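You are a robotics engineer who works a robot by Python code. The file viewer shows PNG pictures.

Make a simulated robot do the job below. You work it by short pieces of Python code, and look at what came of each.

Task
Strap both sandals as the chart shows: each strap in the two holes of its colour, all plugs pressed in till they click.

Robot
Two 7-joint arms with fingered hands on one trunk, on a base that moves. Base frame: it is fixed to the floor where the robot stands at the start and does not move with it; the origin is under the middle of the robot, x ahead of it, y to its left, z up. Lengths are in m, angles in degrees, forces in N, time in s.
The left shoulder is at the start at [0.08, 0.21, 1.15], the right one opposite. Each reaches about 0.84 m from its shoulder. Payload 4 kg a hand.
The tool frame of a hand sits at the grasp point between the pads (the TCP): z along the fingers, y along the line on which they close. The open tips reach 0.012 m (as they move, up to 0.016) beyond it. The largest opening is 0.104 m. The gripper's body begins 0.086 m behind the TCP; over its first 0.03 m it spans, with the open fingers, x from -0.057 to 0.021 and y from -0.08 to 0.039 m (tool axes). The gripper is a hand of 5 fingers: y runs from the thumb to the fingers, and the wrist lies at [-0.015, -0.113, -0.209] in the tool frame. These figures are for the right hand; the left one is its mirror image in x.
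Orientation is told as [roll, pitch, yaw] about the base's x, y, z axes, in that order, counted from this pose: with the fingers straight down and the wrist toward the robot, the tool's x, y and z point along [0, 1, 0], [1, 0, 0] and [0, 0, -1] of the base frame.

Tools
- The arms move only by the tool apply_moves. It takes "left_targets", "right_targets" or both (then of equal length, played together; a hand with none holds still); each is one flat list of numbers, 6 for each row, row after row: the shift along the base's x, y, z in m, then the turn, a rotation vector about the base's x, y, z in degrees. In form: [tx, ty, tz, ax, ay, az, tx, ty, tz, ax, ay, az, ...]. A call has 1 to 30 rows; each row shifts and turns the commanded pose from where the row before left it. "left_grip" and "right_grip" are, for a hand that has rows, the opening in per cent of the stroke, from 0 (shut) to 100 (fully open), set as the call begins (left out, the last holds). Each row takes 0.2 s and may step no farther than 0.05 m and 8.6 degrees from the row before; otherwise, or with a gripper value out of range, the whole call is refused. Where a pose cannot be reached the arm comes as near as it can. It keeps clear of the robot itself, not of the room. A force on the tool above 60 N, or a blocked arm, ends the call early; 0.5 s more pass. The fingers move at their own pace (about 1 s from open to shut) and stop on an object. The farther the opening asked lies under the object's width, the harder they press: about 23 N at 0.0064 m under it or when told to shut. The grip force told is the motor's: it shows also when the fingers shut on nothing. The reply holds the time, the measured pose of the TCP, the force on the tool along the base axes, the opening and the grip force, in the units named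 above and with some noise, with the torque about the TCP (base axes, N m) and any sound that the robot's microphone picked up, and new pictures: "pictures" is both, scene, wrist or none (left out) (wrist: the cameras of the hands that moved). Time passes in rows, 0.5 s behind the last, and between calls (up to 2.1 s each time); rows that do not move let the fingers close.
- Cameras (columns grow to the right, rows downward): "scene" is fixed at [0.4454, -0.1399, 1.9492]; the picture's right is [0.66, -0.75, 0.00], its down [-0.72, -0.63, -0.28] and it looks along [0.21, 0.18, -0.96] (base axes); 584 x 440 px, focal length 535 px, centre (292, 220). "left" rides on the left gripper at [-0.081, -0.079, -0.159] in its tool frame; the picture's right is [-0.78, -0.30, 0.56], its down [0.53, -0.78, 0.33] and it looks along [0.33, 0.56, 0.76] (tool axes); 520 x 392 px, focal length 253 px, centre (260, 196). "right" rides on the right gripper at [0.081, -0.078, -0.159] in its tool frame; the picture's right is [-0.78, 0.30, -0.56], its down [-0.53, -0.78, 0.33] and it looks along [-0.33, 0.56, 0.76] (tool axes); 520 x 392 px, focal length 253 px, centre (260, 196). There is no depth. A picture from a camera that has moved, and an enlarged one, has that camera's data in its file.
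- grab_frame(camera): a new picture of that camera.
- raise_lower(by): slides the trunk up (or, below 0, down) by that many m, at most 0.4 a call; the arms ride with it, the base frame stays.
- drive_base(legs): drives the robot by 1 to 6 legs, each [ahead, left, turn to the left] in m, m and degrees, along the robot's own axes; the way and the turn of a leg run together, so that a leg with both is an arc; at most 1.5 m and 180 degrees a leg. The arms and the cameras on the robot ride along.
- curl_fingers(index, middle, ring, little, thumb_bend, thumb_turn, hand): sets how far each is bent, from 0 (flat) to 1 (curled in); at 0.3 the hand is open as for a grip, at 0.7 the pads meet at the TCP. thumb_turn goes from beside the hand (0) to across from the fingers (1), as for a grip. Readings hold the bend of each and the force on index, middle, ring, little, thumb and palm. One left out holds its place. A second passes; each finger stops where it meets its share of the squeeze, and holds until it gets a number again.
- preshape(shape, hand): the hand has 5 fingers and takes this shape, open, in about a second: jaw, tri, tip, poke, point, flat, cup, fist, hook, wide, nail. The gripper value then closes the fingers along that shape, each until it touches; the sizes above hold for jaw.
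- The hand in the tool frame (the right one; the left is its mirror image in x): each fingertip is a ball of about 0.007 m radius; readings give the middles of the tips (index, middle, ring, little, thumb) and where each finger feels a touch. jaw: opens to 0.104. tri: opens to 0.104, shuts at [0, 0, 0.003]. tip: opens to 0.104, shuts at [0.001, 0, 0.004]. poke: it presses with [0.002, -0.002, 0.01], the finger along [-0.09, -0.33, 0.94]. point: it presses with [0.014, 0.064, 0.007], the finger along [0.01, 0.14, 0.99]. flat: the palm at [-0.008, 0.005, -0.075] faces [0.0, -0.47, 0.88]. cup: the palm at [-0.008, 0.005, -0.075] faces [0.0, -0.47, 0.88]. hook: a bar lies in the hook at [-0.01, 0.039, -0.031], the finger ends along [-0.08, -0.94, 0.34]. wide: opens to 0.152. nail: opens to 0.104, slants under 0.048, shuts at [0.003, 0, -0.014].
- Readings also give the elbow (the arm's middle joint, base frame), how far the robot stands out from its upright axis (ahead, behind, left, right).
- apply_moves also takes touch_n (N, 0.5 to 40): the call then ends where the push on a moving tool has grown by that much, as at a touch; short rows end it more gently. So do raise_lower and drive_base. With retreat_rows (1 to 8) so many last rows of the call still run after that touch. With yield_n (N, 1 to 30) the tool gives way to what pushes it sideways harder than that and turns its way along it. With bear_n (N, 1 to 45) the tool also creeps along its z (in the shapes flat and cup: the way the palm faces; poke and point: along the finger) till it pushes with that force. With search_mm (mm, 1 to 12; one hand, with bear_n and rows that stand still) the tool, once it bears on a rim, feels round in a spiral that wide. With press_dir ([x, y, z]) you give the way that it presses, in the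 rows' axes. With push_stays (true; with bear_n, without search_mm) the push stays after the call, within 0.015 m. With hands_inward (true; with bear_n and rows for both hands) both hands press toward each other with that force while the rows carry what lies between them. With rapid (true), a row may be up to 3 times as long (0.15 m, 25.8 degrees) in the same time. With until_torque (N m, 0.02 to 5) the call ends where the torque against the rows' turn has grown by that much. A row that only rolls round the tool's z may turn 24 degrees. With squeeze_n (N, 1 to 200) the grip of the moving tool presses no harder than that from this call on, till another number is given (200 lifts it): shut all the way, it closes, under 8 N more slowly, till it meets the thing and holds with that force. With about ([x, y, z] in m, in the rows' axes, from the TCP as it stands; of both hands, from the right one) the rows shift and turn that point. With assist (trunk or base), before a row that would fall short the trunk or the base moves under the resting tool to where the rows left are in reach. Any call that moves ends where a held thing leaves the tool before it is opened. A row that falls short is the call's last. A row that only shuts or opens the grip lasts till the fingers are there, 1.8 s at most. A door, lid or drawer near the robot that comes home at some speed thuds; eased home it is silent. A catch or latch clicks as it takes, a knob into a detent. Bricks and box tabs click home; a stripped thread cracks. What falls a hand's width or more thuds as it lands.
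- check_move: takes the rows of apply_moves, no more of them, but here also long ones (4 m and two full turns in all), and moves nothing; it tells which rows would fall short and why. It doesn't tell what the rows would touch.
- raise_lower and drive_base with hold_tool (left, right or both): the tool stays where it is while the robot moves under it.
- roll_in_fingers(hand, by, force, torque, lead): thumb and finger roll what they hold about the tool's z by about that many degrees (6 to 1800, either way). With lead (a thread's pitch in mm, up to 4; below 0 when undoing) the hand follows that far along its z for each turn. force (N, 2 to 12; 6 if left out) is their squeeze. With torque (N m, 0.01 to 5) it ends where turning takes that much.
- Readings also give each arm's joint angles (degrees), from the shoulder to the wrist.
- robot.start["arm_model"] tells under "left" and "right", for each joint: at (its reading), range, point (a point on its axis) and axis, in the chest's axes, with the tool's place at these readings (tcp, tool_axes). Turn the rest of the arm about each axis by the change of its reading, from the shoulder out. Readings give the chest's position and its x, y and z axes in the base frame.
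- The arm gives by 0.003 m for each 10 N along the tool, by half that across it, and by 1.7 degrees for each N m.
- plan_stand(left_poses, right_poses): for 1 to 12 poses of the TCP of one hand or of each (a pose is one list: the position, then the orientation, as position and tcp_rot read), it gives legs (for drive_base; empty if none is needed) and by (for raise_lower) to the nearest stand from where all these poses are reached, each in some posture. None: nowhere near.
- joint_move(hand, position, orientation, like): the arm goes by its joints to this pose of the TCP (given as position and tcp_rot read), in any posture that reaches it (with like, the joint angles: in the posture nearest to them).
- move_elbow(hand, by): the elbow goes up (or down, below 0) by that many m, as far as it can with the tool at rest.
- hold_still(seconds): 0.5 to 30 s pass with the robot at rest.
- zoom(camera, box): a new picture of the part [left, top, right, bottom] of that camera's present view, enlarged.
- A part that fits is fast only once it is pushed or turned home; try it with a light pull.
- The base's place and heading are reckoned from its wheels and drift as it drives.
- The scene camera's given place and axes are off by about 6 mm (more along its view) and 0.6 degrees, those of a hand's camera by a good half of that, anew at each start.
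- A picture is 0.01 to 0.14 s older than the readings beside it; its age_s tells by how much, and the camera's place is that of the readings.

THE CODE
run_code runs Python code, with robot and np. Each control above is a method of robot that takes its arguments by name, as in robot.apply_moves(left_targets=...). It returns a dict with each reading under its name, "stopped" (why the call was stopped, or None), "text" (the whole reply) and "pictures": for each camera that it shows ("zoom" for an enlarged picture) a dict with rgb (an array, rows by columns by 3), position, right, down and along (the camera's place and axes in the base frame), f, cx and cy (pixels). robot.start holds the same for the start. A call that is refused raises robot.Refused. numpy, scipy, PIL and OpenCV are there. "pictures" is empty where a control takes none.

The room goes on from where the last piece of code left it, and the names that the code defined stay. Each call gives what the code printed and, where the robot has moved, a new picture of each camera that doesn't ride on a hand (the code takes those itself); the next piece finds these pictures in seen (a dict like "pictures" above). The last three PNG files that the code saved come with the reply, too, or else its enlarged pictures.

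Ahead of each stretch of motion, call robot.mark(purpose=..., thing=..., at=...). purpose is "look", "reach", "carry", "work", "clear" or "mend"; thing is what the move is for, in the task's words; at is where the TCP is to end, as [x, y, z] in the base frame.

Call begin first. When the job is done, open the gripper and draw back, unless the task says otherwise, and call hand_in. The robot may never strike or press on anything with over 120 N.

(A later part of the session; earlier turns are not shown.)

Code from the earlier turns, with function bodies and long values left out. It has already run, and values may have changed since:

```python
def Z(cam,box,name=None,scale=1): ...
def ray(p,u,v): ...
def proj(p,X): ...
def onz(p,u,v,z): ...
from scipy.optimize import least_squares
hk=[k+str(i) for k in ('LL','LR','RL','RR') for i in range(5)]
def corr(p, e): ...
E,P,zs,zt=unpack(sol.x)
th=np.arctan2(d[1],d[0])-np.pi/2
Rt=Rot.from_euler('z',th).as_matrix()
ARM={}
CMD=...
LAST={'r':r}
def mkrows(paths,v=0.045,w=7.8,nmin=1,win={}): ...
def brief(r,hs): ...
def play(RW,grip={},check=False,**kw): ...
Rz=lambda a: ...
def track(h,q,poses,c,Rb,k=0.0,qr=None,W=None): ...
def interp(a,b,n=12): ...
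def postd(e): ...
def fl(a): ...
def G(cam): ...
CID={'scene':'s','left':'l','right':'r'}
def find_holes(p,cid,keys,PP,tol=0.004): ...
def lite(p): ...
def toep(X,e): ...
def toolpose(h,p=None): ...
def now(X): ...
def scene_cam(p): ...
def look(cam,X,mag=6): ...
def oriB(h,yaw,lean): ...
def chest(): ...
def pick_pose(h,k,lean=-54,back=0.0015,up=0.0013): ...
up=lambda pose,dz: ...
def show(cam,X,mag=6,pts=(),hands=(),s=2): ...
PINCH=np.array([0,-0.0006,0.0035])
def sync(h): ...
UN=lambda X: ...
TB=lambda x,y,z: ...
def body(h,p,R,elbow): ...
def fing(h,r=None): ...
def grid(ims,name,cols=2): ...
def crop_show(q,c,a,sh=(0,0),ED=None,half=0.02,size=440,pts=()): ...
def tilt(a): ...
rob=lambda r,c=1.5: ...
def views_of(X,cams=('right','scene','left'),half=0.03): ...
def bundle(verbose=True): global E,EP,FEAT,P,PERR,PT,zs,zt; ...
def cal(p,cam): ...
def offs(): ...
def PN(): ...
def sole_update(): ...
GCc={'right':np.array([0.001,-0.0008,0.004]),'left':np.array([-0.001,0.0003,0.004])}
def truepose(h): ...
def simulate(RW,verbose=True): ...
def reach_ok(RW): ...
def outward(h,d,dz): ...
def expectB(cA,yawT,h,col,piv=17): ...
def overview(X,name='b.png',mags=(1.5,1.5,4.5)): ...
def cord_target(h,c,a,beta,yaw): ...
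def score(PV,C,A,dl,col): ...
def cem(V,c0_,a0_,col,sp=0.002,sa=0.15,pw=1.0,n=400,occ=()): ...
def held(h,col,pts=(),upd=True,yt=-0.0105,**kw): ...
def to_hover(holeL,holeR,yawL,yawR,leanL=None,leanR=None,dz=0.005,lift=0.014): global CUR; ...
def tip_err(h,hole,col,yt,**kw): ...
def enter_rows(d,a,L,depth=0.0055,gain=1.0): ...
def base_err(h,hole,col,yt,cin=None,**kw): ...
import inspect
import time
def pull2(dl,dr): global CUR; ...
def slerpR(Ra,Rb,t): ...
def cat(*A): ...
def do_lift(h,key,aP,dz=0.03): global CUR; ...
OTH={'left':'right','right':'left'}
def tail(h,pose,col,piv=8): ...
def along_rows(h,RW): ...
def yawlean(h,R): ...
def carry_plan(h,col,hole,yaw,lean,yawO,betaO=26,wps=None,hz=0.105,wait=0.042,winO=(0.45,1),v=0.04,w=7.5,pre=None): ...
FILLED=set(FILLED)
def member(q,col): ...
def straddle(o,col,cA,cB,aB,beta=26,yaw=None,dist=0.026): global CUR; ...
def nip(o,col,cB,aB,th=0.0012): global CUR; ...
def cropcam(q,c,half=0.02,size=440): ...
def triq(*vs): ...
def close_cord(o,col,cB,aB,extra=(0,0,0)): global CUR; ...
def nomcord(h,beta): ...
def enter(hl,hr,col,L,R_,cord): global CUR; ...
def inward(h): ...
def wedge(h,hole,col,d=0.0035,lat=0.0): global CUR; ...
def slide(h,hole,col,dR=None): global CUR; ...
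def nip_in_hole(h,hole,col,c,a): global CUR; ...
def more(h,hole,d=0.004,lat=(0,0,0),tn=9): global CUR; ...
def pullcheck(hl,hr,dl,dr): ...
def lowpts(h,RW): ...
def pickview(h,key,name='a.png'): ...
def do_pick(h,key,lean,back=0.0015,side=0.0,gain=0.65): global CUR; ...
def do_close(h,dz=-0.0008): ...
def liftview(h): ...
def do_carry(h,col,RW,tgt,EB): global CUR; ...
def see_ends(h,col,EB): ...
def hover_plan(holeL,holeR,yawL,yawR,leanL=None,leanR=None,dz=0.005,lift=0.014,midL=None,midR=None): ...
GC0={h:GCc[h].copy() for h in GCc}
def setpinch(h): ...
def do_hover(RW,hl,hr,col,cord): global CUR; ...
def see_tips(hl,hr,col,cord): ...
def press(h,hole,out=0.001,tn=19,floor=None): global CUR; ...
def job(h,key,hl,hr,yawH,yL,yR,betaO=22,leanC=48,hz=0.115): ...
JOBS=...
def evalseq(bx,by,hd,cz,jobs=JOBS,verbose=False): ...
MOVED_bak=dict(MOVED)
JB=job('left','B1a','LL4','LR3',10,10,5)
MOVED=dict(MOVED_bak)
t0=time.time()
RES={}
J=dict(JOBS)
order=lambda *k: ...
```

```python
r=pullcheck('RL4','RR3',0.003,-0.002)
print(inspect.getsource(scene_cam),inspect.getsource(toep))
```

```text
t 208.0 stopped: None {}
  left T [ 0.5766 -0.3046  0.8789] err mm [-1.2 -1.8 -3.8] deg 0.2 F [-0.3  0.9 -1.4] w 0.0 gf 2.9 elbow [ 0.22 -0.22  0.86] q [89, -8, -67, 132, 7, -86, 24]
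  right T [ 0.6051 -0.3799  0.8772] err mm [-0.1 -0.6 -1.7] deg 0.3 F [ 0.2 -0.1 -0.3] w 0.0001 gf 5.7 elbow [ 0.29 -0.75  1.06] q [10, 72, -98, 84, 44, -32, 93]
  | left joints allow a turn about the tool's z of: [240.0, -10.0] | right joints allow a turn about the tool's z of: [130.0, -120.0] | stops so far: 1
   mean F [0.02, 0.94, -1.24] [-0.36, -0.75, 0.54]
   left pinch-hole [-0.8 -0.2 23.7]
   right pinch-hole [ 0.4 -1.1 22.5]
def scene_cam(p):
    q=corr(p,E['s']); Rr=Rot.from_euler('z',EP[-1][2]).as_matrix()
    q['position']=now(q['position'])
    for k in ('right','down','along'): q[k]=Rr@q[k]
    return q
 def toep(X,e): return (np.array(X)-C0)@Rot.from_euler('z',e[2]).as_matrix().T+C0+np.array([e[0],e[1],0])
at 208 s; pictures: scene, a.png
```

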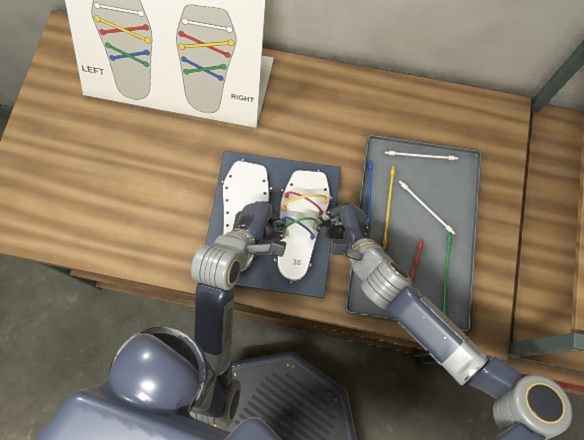

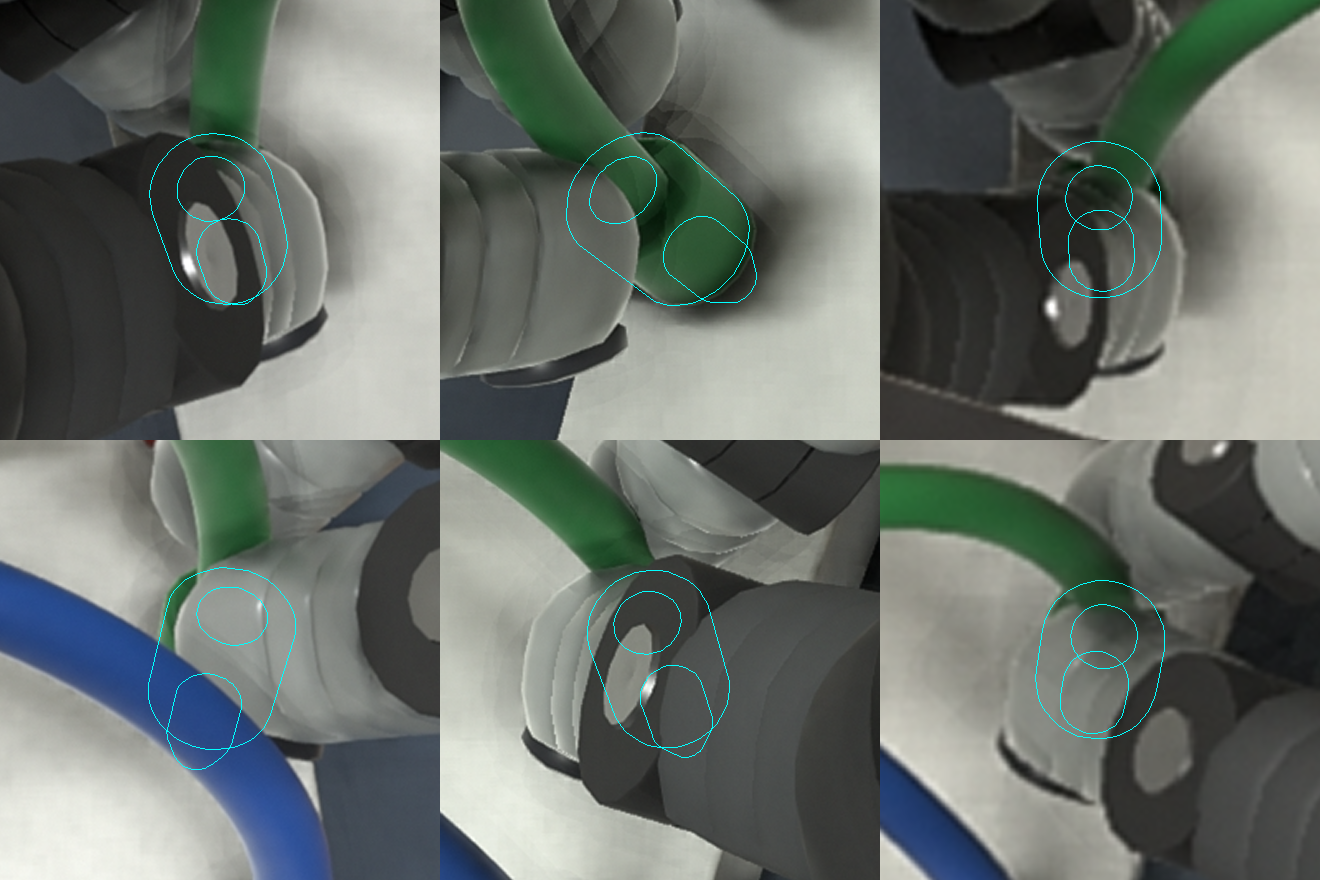

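```python
for h in CMD: CMD[h]=list(truepose(h)); GCc[h]=GC0[h].copy()
r1=outward('right',0.015,0.045); l1=outward('left',0.015,0.045)
rw=(TB(0.64,-0.46,0.99),oriB('right',-5,20)); lw=(TB(0.65,-0.19,0.985),oriB('left',0,28))
RW=mkrows({'right':[r1,rw],'left':[l1,lw]}); g=simulate(RW); ok=reach_ok(RW); print(g,ok)
if g>0.012 and ok:
    robot.mark(purpose='clear',thing='green strap on the right sandal',at=fl(rw[0]))
    r=play({'left':np.array([[0,0,-0.001,0,0,0]]),'right':np.zeros((1,6))},{'left':16,'right':11})
    RW=mkrows({'right':[r1,rw],'left':[l1,lw]}); r=play(RW); CUR={}
    overview((PN()['RL2']+PN()['RR2'])/2,mags=(2,2,5))
    x,y,hd=r['robot x, y, heading']; print((Rt.T@np.array([x,y,0])).round(4),hd-np.degrees(th))
```

```text
sim left 6 rows q [85, 46, -47, 113, 59, -92, 32] err 0.0000 margin 13 elbow [ 0.36 -0.    0.94] gaps: table 0.037 post 0.462 shelf 0.476
  sim right 6 rows q [8, 99, -96, 76, 82, -48, 60] err 0.0000 margin 25 elbow [ 0.3  -0.74  1.21] gaps: table 0.145 post 0.034 shelf 0.052
  arm-arm gap min 0.049 at row 0, end 0.190
0.048566928173703464 True
t 208.6 stopped: None {}
  left T [ 0.5768 -0.3049  0.8786] err mm [-0.3 -1.6  0.6] deg 0.0 F [-0.1 -0.3 -0.6] w 0.0012 gf 0.1 elbow [ 0.22 -0.22  0.86] q [89, -8, -67, 132, 7, -86, 23]
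  right T [ 0.605  -0.3798  0.8771] err mm [ 0.7 -1.6  0. ] deg 0.1 F [0.4 0.6 0.3] w 0.0019 gf 0.1 elbow [ 0.29 -0.75  1.06] q [10, 72, -98, 84, 44, -32, 93]
  | left joints allow a turn about the tool's z of: [240.0, -10.0] | right joints allow a turn about the tool's z of: [130.0, -120.0] | stops so far: 1
t 210.4 stopped: None {}
  right T [ 0.6399 -0.4604  0.9886] err mm [-0.1 -0.4 -1.4] deg 0.2 F [-0.2 -0.2 -0.1] w 0.0122 gf 0.0 elbow [ 0.3  -0.75  1.2 ] q [8, 98, -94, 76, 80, -50, 60]
  left T [ 0.6518 -0.1903  0.9874] err mm [ 1.8 -0.3  2.4] deg 0.1 F [-0.9  0.3 -0.9] w 0.0167 gf 0.0 elbow [ 0.36 -0.01  0.93] q [83, 45, -42, 113, 58, -95, 31]
  | left joints allow a turn about the tool's z of: [190.0, -140.0] | right joints allow a turn about the tool's z of: [100.0, -100.0] | stops so far: 1
[ 0.0911 -0.3423  0.    ] -26.561815998439847
at 210 s; pictures: scene, b.png
```

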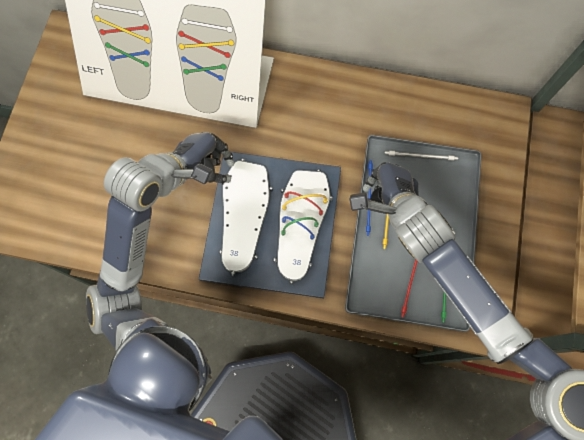

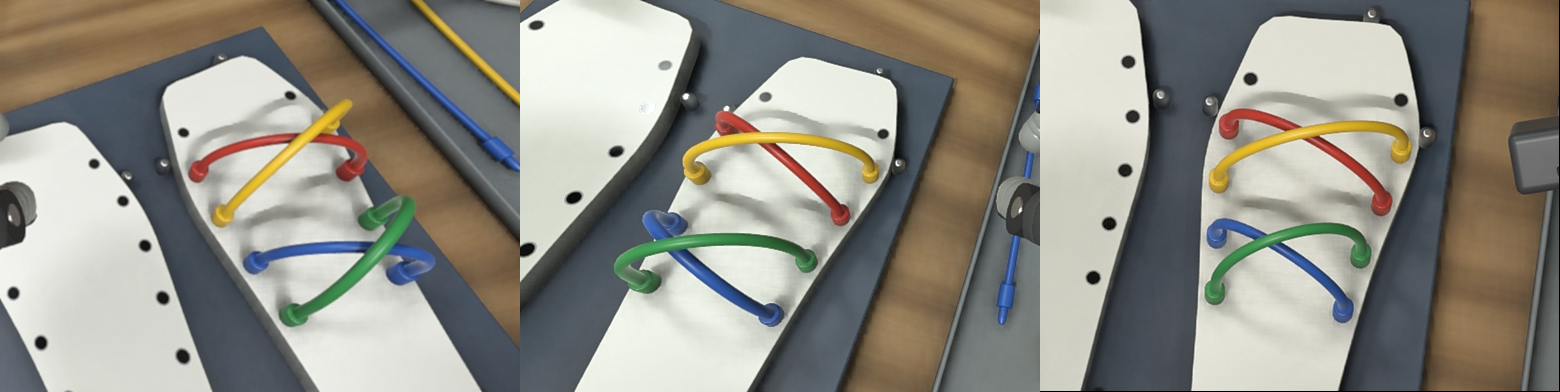

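```python
q=cal(Z('scene',[150,300,400,440],'a.png',1.6),'scene'); full=cal(G('scene'),'scene')
x,y,hd=LAST['r']['robot x, y, heading']
for z in (0.2,0.3,0.4):
    print(z,[ (Rz(-hd)@(onz(full,u,v,z)-(x,y,0)))[:2].round(3).tolist() for u,v in ((193,410),(234,363),(296,351),(343,381),(356,425))],[(Rt.T@onz(full,u,v,z))[0].round(3) for u,v in ((234,363),(296,351),(343,381))])
print(LAST['r']['stands out'])
```

```text
0.2 [[-0.071, 0.259], [0.116, 0.238], [0.259, 0.097], [0.268, -0.077], [0.182, -0.181]] [np.float64(0.301), np.float64(0.366), np.float64(0.296)]
0.3 [[-0.056, 0.248], [0.12, 0.229], [0.255, 0.096], [0.263, -0.069], [0.182, -0.167]] [np.float64(0.3), np.float64(0.362), np.float64(0.296)]
0.4 [[-0.042, 0.237], [0.123, 0.219], [0.25, 0.094], [0.258, -0.06], [0.182, -0.153]] [np.float64(0.299), np.float64(0.357), np.float64(0.295)]
[0.601, 0.27, 0.487, 0.332]
at 210 s; pictures: a.png
```

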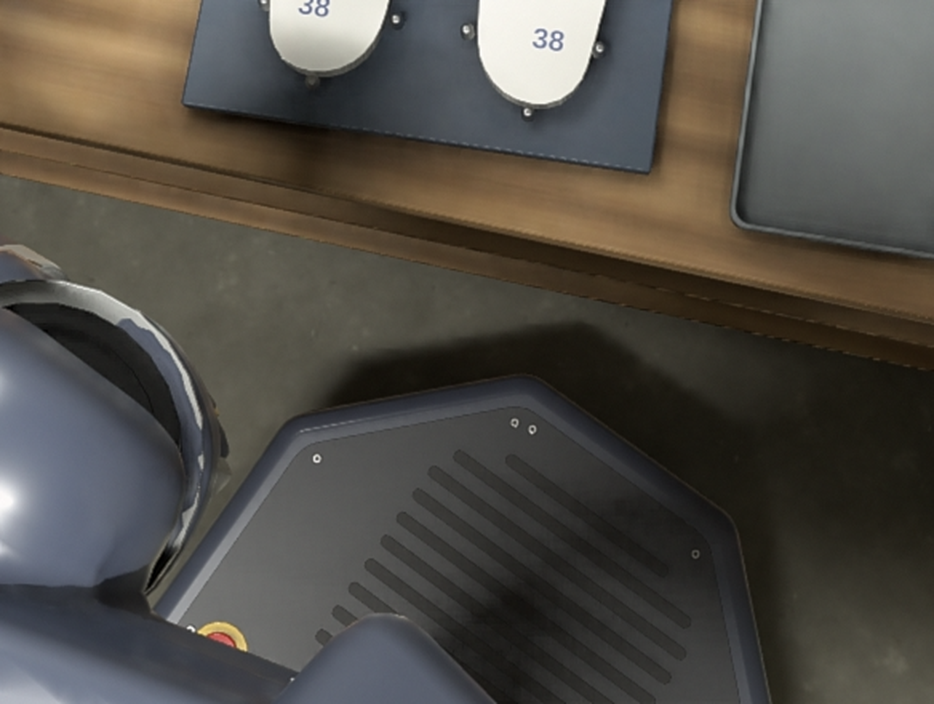

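```python
def drive_hold(bx,by,hdT,thing,at):
    global CUR
    x,y,h=LAST['r']['robot x, y, heading']; d=(Rt@np.array([bx,by,0]))[:2]-(x,y); turn=hdT+np.degrees(th)-h
    t=np.radians(turn); k=(t/2)/np.sin(t/2) if abs(t)>1e-6 else 1
    v=k*(Rz(-(h+turn/2))[:2,:2]@d); print('leg',v,turn)
    robot.mark(purpose='reach',thing=thing,at=fl(at))
    r=robot.drive_base(legs=[[float(v[0]),float(v[1]),float(turn)]],hold_tool='both'); CUR={}
    brief(r,['left','right']); x2,y2,h2=r['robot x, y, heading']; print('base T',(Rt.T@np.array([x2,y2,0])).round(4),h2-np.degrees(th),'chest',r['chest position'])
    for hh in CMD: sync(hh)
    return r
def new_epoch():
    global EP,CUR
    CUR={}; sole_update(); EP.append(EP[-1].copy()); e0=EP[-1].copy()
    for tol in (0.010,0.003):
        N=PN(); ob=[]
        for cam in ('left','right'):
            seen_=set()
            for X in (N['LL1'],N['LR3'],N['RR0'],N['LR1'],N['LL3']):
                full=cal(G(cam),cam); uv=proj(full,X)
                if not(0<uv[0]<520 and 0<uv[1]<392): continue
                q=look(cam,X,2.5); o=find_holes(q['raw'],CID[cam],[k for k in hk if k not in FILLED and k not in seen_],N,tol)
                ob+=[(corr(lite(q['raw']),E[CID[cam]]),k,uv,cam) for k,uv in o.items()]; seen_|=set(o)
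        W={k:UN(N[k]) for k in hk}
        def f(e):
            r=[]
            for q,k,uv,cam in ob:
                X=toep(W[k],e); z=(X-q['position'])@q['along']; r.append((proj(q,X)-uv)*z/q['f']/0.0005)
            return np.r_[rob(np.concatenate(r),2),(e-e0)/np.array([.02,.02,.003])]
        s=least_squares(f,EP[-1],x_scale=1e-3); EP[-1]=s.x
        print('  obs',[(c[0],k) for _,k,_,c in ob]); print('  epoch change mm/deg',((s.x-e0)*[1000,1000,57.3]).round(2),'resid mm',(np.abs(s.fun[:-3]).reshape(-1,2).max(1)*0.5).round(1))
r=drive_hold(0.088,-0.26,-7,'white strap',PN()['W1b'])
new_epoch()
```

```text
leg [-0.02680595  0.07825473] 19.561815998439847
t 213.9 stopped: None {}
  left T [ 0.6497 -0.1902  0.9876] err mm [-0.3 -0.2  2.6] deg 0.3 F [ 0.4  0.4 -0.6] w 0.0167 gf 0.2 elbow [0.38 0.09 0.97] q [43, 55, -53, 104, 47, -84, 51]
  right T [ 0.6403 -0.4611  0.9895] err mm [ 0.3 -1.1 -0.5] deg 0.3 F [-0.6  0.  -0.5] w 0.0122 gf 0.0 elbow [ 0.29 -0.73  1.2 ] q [50, 99, -93, 94, 83, -48, 56]
  | stops so far: 1
base T [ 0.0897 -0.2564  0.    ] -6.76181599843985 chest [0.2208, -0.1638, 1.155]
   soles {'L': [-0.0, 0.1, np.float64(-0.04), 9], 'R': [-0.8, -0.4, np.float64(-0.23), 2]}
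  obs [('l', 'LL2'), ('l', 'LL3'), ('l', 'LR0'), ('l', 'LR1'), ('l', 'LR2'), ('l', 'LR3'), ('l', 'LR4'), ('l', 'RL0'), ('l', 'LL4'), ('l', 'RR0'), ('r', 'LR0'), ('r', 'LR2'), ('r', 'LR3'), ('r', 'RL0'), ('r', 'RR0'), ('r', 'LL0')]
  epoch change mm/deg [-0.46  1.09  0.2 ] resid mm [0.3 0.4 0.3 0.3 0.3 0.4 0.4 0.4 0.4 0.3 0.9 1.  1.  0.8 0.8 0.9]
  obs [('l', 'LL2'), ('l', 'LL3'), ('l', 'LR0'), ('l', 'LR1'), ('l', 'LR2'), ('l', 'LR3'), ('l', 'LR4'), ('l', 'RL0'), ('l', 'LL4'), ('l', 'RR0'), ('r', 'LR0'), ('r', 'LR2'), ('r', 'LR3'), ('r', 'RL0'), ('r', 'RR0'), ('r', 'LL0')]
  epoch change mm/deg [-0.5  1.1  0.2] resid mm [0.3 0.3 0.3 0.3 0.3 0.4 0.4 0.4 0.4 0.4 0.8 1.  1.  0.8 0.8 0.9]
at 214 s; pictures: scene, 2377_zoom.png, 2380_zoom.png, 2383_zoom.png
```

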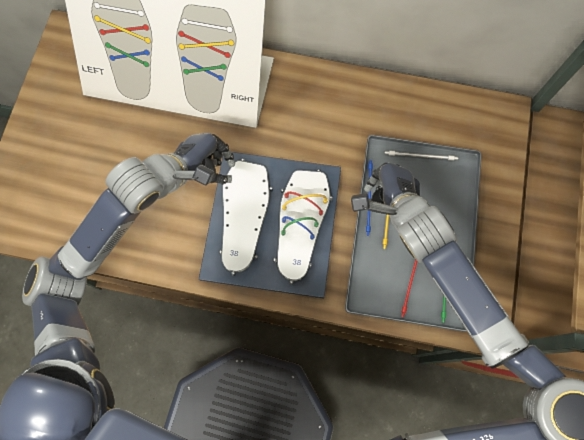

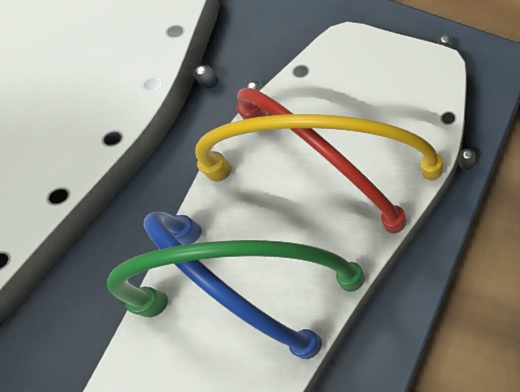

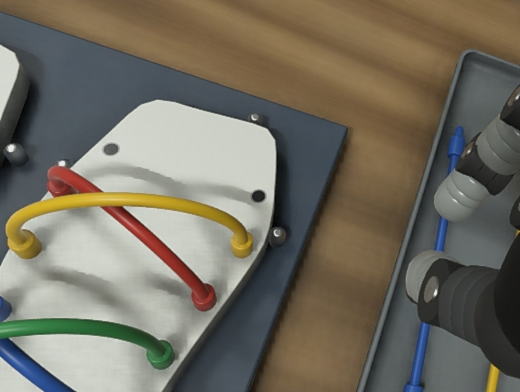

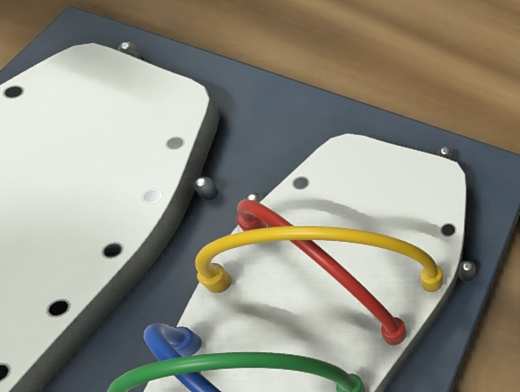

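```python
N=PN()
qs,i1=show('scene',N['W1b'],6,[N['W1b']],s=1.7); qs2,i3=show('scene',N['W1a'],6,[N['W1a']],s=1.7)
grid([i3,i1],'a.png',2)
fr=cal(G('right'),'right'); print(proj(fr,N['W1b']),proj(fr,N['W1a']))
fl_=cal(G('left'),'left'); print(proj(fl_,N['W1b']),proj(fl_,N['W1a']))
ql,i2=show('left',TB(0.83,-0.56,0.83),4,[N['W1b'],N['W1a']],s=1.9); qr,i4=show('right',TB(0.83,-0.5,0.83),4,[N['W1b'],N['W1a']],s=1.9)
grid([i2,i4],'b.png',2)
```

```text
[362.86961601 215.54952664] [289.72216154 194.26390846]
[501.83197138 106.14348772] [433.48290668 132.80215539]
at 214 s; pictures: a.png, b.png
```

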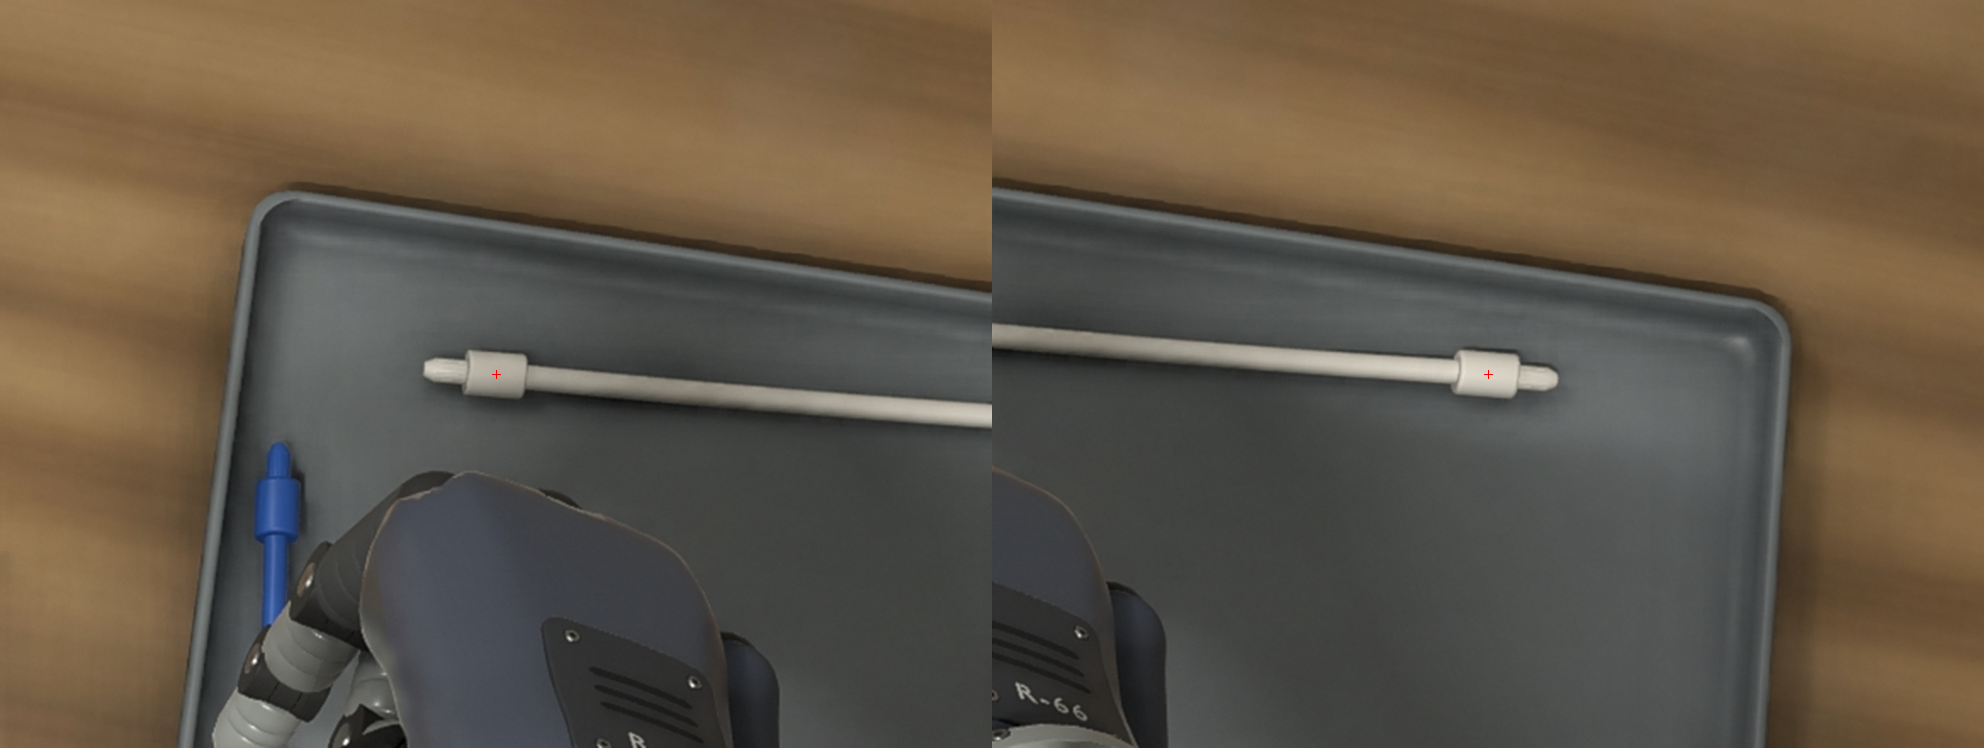

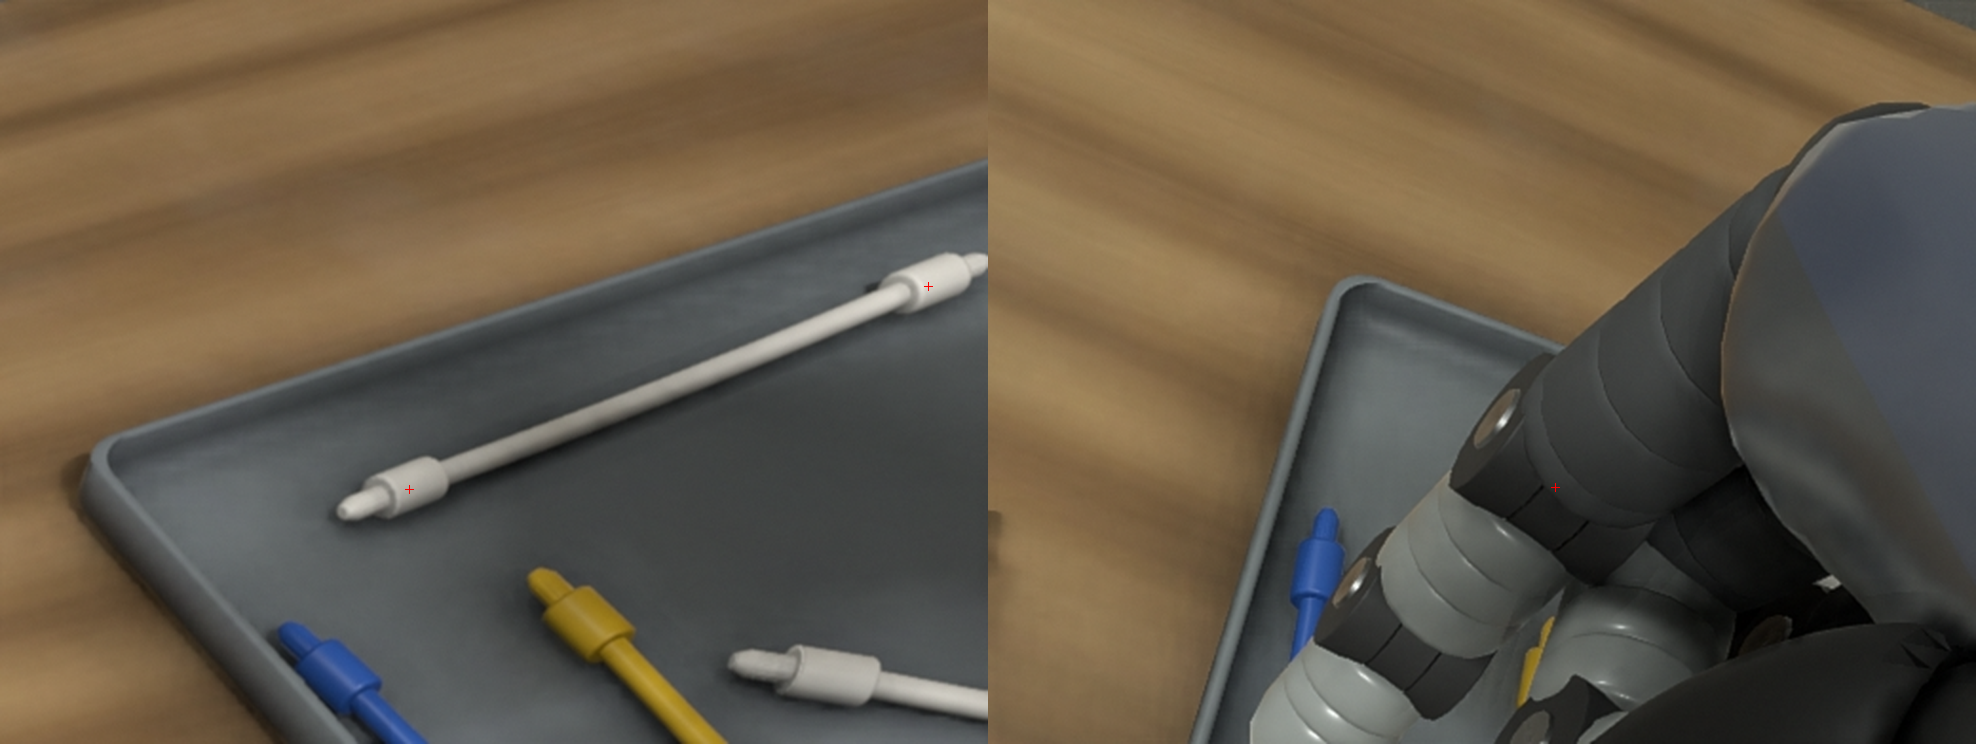

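```python
def triq(*vs):
    f=lambda X:np.concatenate([proj(q,X)-np.array(uv) for q,uv in vs]); s=least_squares(f,TB(0.7,-0.5,0.84),x_scale=1e-3); print('   resid px',s.fun.round(1)); return s.x
Xc=triq((qs2,(266/1.7,205/1.7)),(ql,(100/1.9,457/1.9)),(qr,(355/1.9,289/1.9))); print('corner',(Rt.T@Xc).round(4))
for z in (Xc[2],):
    print('rim top near W1b',(Rt.T@onz(qs,503/1.7,264/1.7,z)).round(4),'inner edge',(Rt.T@onz(qs,503/1.7,270/1.7,z)).round(4),'left cam',(Rt.T@onz(ql,950/1.9,175/1.9,z)).round(4))
    print('rim top near W1a',(Rt.T@onz(qs2,520/1.7,228/1.7,z)).round(4),'left cam',(Rt.T@onz(ql,350/1.9,365/1.9,z)).round(4))
    print('left rim',(Rt.T@onz(qs2,215/1.7,520/1.7,z)).round(4))
print({k:(Rt.T@N[k]).round(4).tolist() for k in ('W1a','W1b','B1a','B1b','W2a')})
# index finger joints as seen from the right camera and scene
tp,tR=toolpose('right')
q1,i1=show('right',tp+tR@np.array([0,0.025,-0.02]),2.2,[],hands=['right'],s=1.8)
q2,i2=show('left',tp+tR@np.array([0,0.025,-0.02]),6,[],hands=['right'],s=1.8)
grid([i1,i2],'a.png',2); fing('right')
```

```text
resid px [-1.2  1.4 -0.2  1.9  2.9 -2.7]
corner [ 0.837  -0.4651  0.8351]
rim top near W1b [ 0.8394 -0.6554  0.8351] inner edge [ 0.838  -0.6555  0.8351] left cam [ 0.8395 -0.6809  0.8351]
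rim top near W1a [ 0.8405 -0.5227  0.8351] left cam [ 0.8409 -0.5295  0.8351]
left rim [ 0.7602 -0.4624  0.8351]
{'W1a': [0.8068, -0.5216, 0.8297], 'W1b': [0.8152, -0.6572, 0.8294], 'B1a': [0.7672, -0.4765, 0.8295], 'B1b': [0.6201, -0.487, 0.8294], 'W2a': [0.7316, -0.557, 0.8302]}
   idx [ 0.9 13.2  4. ] thumb [ -0.5 -13.7   3.4] forces [0.0, 0.0, 0.1, 0.0, 0.0, 0.0] []
at 214 s; pictures: a.png
```

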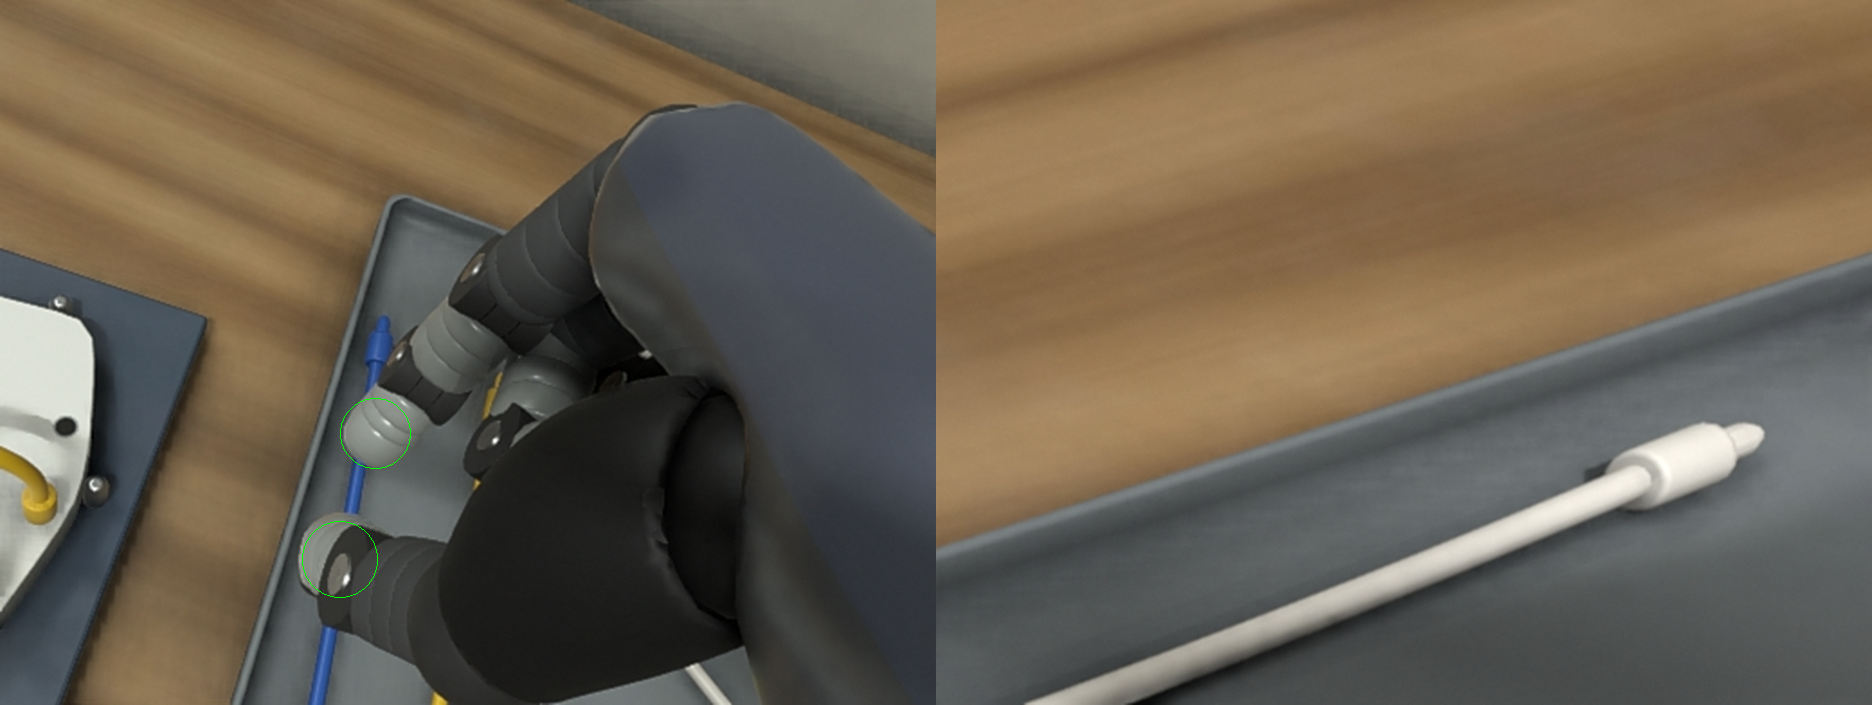

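```python
def ontool(q,u,v,xt):
    o,d=ray(q,u,v); o=tR.T@(o-tp); d=tR.T@d; return o+d*(xt-o[0])/d[0]
for xt in (0.008,0.010): print('DIP',(ontool(q1,402/1.8,355/1.8,xt)*1000).round(1),'PIP',(ontool(q1,473/1.8,270/1.8,xt+0.002)*1000).round(1),'thumb IP',(ontool(q1,341/1.8,572/1.8,xt)*1000).round(1),'mid DIP',(ontool(q1,492/1.8,435/1.8,xt-0.011)*1000).round(1))
tip=np.array([0.9,13.2,4.0]); DIP=ontool(q1,402/1.8,355/1.8,0.009)*1000; DIP[0]=2; PIP=ontool(q1,473/1.8,270/1.8,0.012)*1000; PIP[0]=3.5
for lean in (50,45,40):
    l=np.radians(lean); h=lambda P_:-(P_[2]-tip[2])*np.cos(l)-(P_[0]-tip[0])*np.sin(l)+7.3
    pts=[(P_[1]+0.6,h(P_)) for P_ in (tip,DIP,PIP)]; seg=np.vstack([np.linspace(pts[0],pts[1],30),np.linspace(pts[1],pts[2],30)])
    print(lean,np.round(pts,1).tolist(),'axis distance to rim corner',[round(np.linalg.norm(seg-(d,10.5),axis=1).min(),1) for d in (22.8,24.8,26.8,31)])
```

```text
DIP [ 8.  23.1 -9.9] PIP [ 10.   33.6 -30.1] thumb IP [  8.  -22.9 -15.4] mid DIP [ -3.    5.5 -30.8]
DIP [ 10.   20.3 -14. ] PIP [ 12.   30.4 -33.8] thumb IP [ 10.  -24.4 -19.4] mid DIP [ -1.    3.5 -33.9]
50 [[13.8, 7.3], [22.3, 16.7], [31.0, 29.6]] axis distance to rim corner [np.float64(4.5), np.float64(6.0), np.float64(7.5), np.float64(10.7)]
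45 [[13.8, 7.3], [22.3, 17.8], [31.0, 32.2]] axis distance to rim corner [np.float64(5.0), np.float64(6.6), np.float64(8.1), np.float64(11.4)]
40 [[13.8, 7.3], [22.3, 18.8], [31.0, 34.6]] axis distance to rim corner [np.float64(5.4), np.float64(7.0), np.float64(8.6), np.float64(12.0)]
at 214 s; pictures: none, as the robot has not moved
```

```python
for h in CMD: sync(h)
pp,aP=pick_pose('right','W1b',-48); pp=(pp[0]-pp[1][:,1]*0.002,pp[1]); hov=up(pp,0.018)
near=(hov[0]+TB(-0.008,0.008,0.03),slerpR(CMD['right'][1],hov[1],0.9))
RW=mkrows({'right':[near,hov]}); g=simulate(RW); ok=reach_ok(RW); print(g,ok); lowpts('right',RW)
if g>0.012 and ok:
    robot.mark(purpose='reach',thing='white strap',at=fl(hov[0])); r=play(RW); CUR={}; print(offs()); fing('right'); pickview('right','W1b')
```

```text
sim right 10 rows q [10, 83, -125, 30, 51, -45, 30] err 0.0000 margin 22 elbow [ 0.43 -0.58  1.13] gaps: table 0.084 post 0.087 shelf 0.121
  arm-arm gap min 0.189 at row 0, end 0.244
0.18927659555465567 True
   lowest body point [0.981 0.973 0.963 0.952 0.94  0.927 0.913 0.897 0.875 0.861]
t 216.5 stopped: None {}
  right T [ 0.8153 -0.6547  0.8508] err mm [ 1.8 -1.5 -0.2] deg 0.1 F [ 0.6 -1.1 -0.3] w 0.0122 gf 0.0 elbow [ 0.42 -0.58  1.12] q [11, 82, -121, 31, 48, -46, 30]
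  | right joints allow a turn about the tool's z of: [40.0, -30.0] | stops so far: 1
{'left': [1.2, -0.2, 0.5], 'right': [0.5, -1.9, -0.6]}
   idx [ 0.9 13.2  4. ] thumb [ -0.5 -13.7   3.4] forces [0.1, 0.0, 0.1, 0.1, 0.1, 0.1] []
at 216 s; pictures: scene, a.png
```

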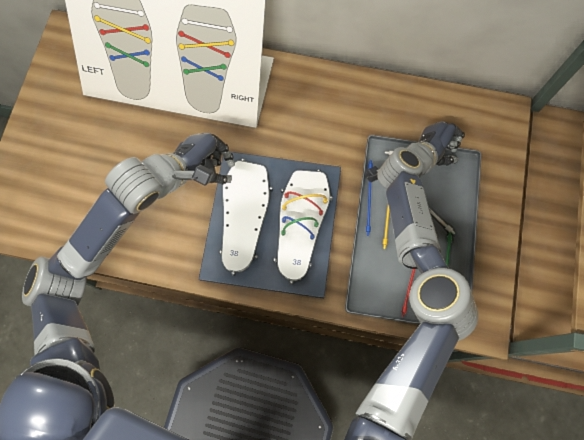

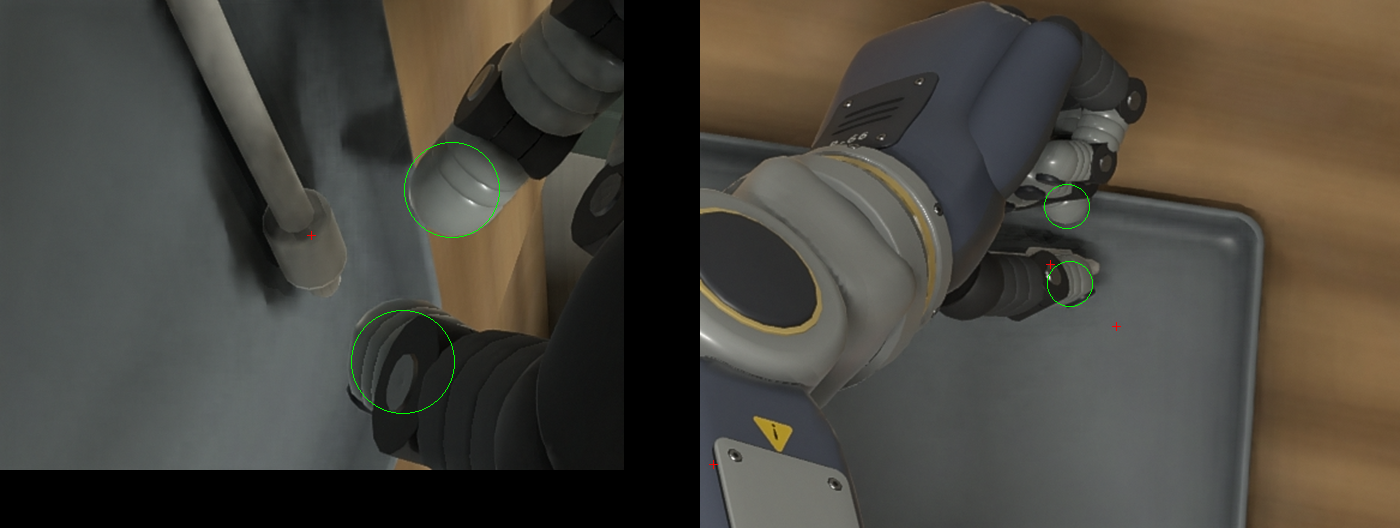

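```python
N=PN(); V=views_of(N['W1b'],('right',),half=0.02); q=V[0]
c,a,s=cem(V,N['W1b'],aP,'W',sp=0.001,sa=0.03); print((Rt.T@(c-N['W1b'])*1000).round(1),tilt(a),s)
o,d=ray(q,*proj(q,c)); print('ray dir',(Rt.T@d).round(2))
grid([crop_show(q,N['W1b'],aP,size=600),crop_show(q,c,a,size=600)],'a.png',2)
tp,tR=toolpose('right'); print((Rt.T@(tp+tR@PINCH-N['W1b'])*1000).round(1))
```

```text
[-0.8 -0.2 -0.6] axisT [ 0.064 -0.998 -0.007] tilt from down 89.6 -6.203852192989402
ray dir [ 0.44 -0.83 -0.34]
[-1.6 -0.5 18.7]
at 216 s; pictures: a.png
```

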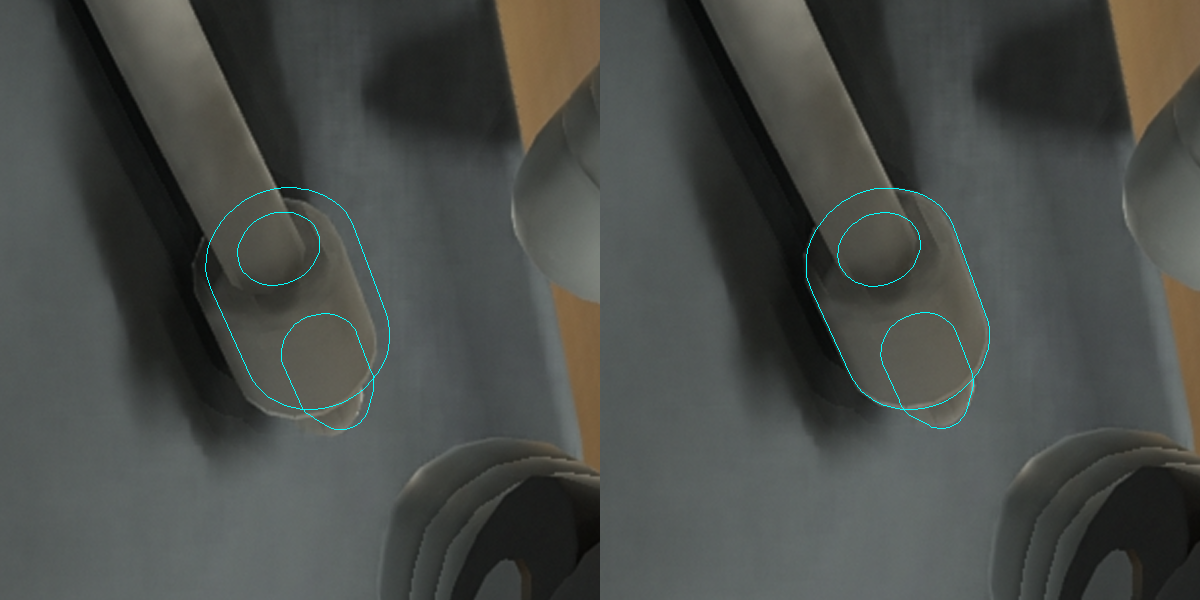

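```python
MOVED['W1b']=UN(c); MOVED['W1a']=UN(N['W1a']+(c-N['W1b'])); N=PN()
robot.mark(purpose='reach',thing='white strap',at=fl(tp+TB(-0.0024,0.0013,-0.017)))
rows=np.array([np.r_[TB(*(np.array(v)/1000)),0,0,0] for v in ([-1.0,1.3,-5],[0,0,-5],[0,0,-3],[-0.7,0,-1.5],[-0.7,0,-1.5],[0,0,-1],[0,0,-1],[0,0,-0.8])])
r=play({'right':rows},touch_n=2.2); CUR={}; fing('right')
tp,tR=toolpose('right'); print((Rt.T@(tp+tR@PINCH-N['W1b'])*1000).round(1)); pickview('right','W1b')
```

```text
t 218.3 stopped: stopped in row 6 (right hand): the force on the tool changed by as much as was asked; the commanded pose now lies on the row's line, as far along as the tool got {}
  right T [ 0.8113 -0.6528  0.8375] err mm [ 0.1 -1.   5.3] deg 0.3 F [-0.9 -0.7  1.2] w 0.0121 gf 0.0 elbow [ 0.42 -0.58  1.12] q [11, 81, -121, 30, 46, -46, 31]
  | right joints allow a turn about the tool's z of: [40.0, -30.0] | stops so far: 1 | stopped in row 6 (right hand): the force on the tool changed by as much as was asked; the commanded pose now lies on the row's line, as far along as the tool got
   idx [ 0.4 12.1  3.5] thumb [ -0.5 -13.7   3.4] forces [1.4, 0.1, 0.1, 0.0, 0.0, 0.1] [('right_touch', [[0.0055, 0.0249, -0.0074], None, None, None, None])]
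[-1.9  3.   6. ]
at 218 s; pictures: scene, a.png
```

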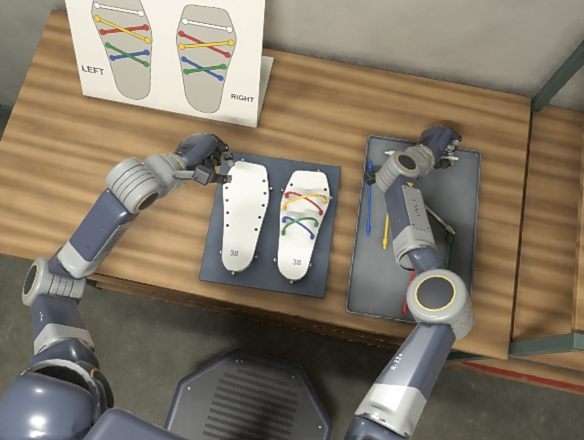

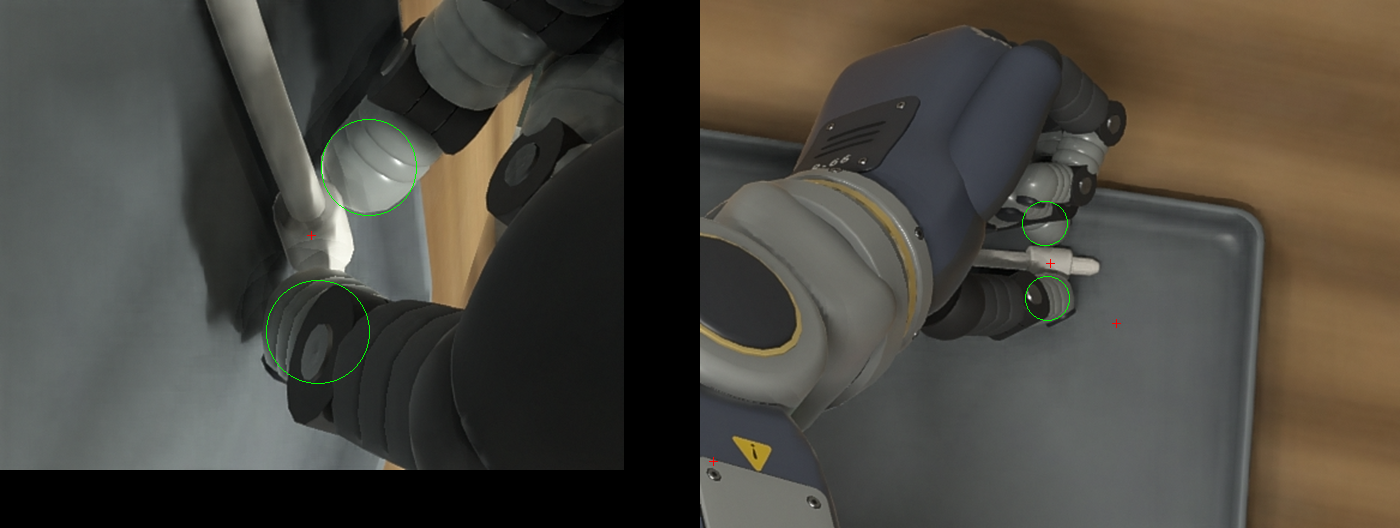

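```python
robot.mark(purpose='reach',thing='white strap',at=fl(tp+TB(-0.005,-0.0012,-0.004)))
rows=np.array([np.r_[TB(*(np.array(v)/1000)),0,0,0] for v in ([-2,-1.2,0],[-2,0,-0.8],[-1,0,-1.5],[0,0,-1.2],[0,0,-1])])
r=play({'right':rows},touch_n=3); CUR={}; fing('right')
tp,tR=toolpose('right'); print((Rt.T@(tp+tR@PINCH-N['W1b'])*1000).round(1)); pickview('right','W1b')
```

```text
t 220.0 stopped: stopped in row 5 (right hand): the force on the tool changed by as much as was asked; the commanded pose now lies on the row's line, as far along as the tool got {}
  right T [ 0.8063 -0.6536  0.8352] err mm [ 0.2 -0.6  7.5] deg 0.3 F [0.  0.6 1.1] w 0.0109 gf 0.1 elbow [ 0.42 -0.59  1.12] q [12, 81, -122, 33, 45, -47, 33]
  | right joints allow a turn about the tool's z of: [40.0, -40.0] | stops so far: 1 | stopped in row 5 (right hand): the force on the tool changed by as much as was asked; the commanded pose now lies on the row's line, as far along as the tool got
   idx [ 1.5 13.4  3.9] thumb [ -0.5 -13.7   3.4] forces [0.6, 0.1, 0.0, 0.0, 0.0, 0.0] [('right_touch', [[0.0029, 0.0152, 0.0128], None, None, None, None])]
[-7.5  0.6  3.2]
at 220 s; pictures: scene, a.png
```

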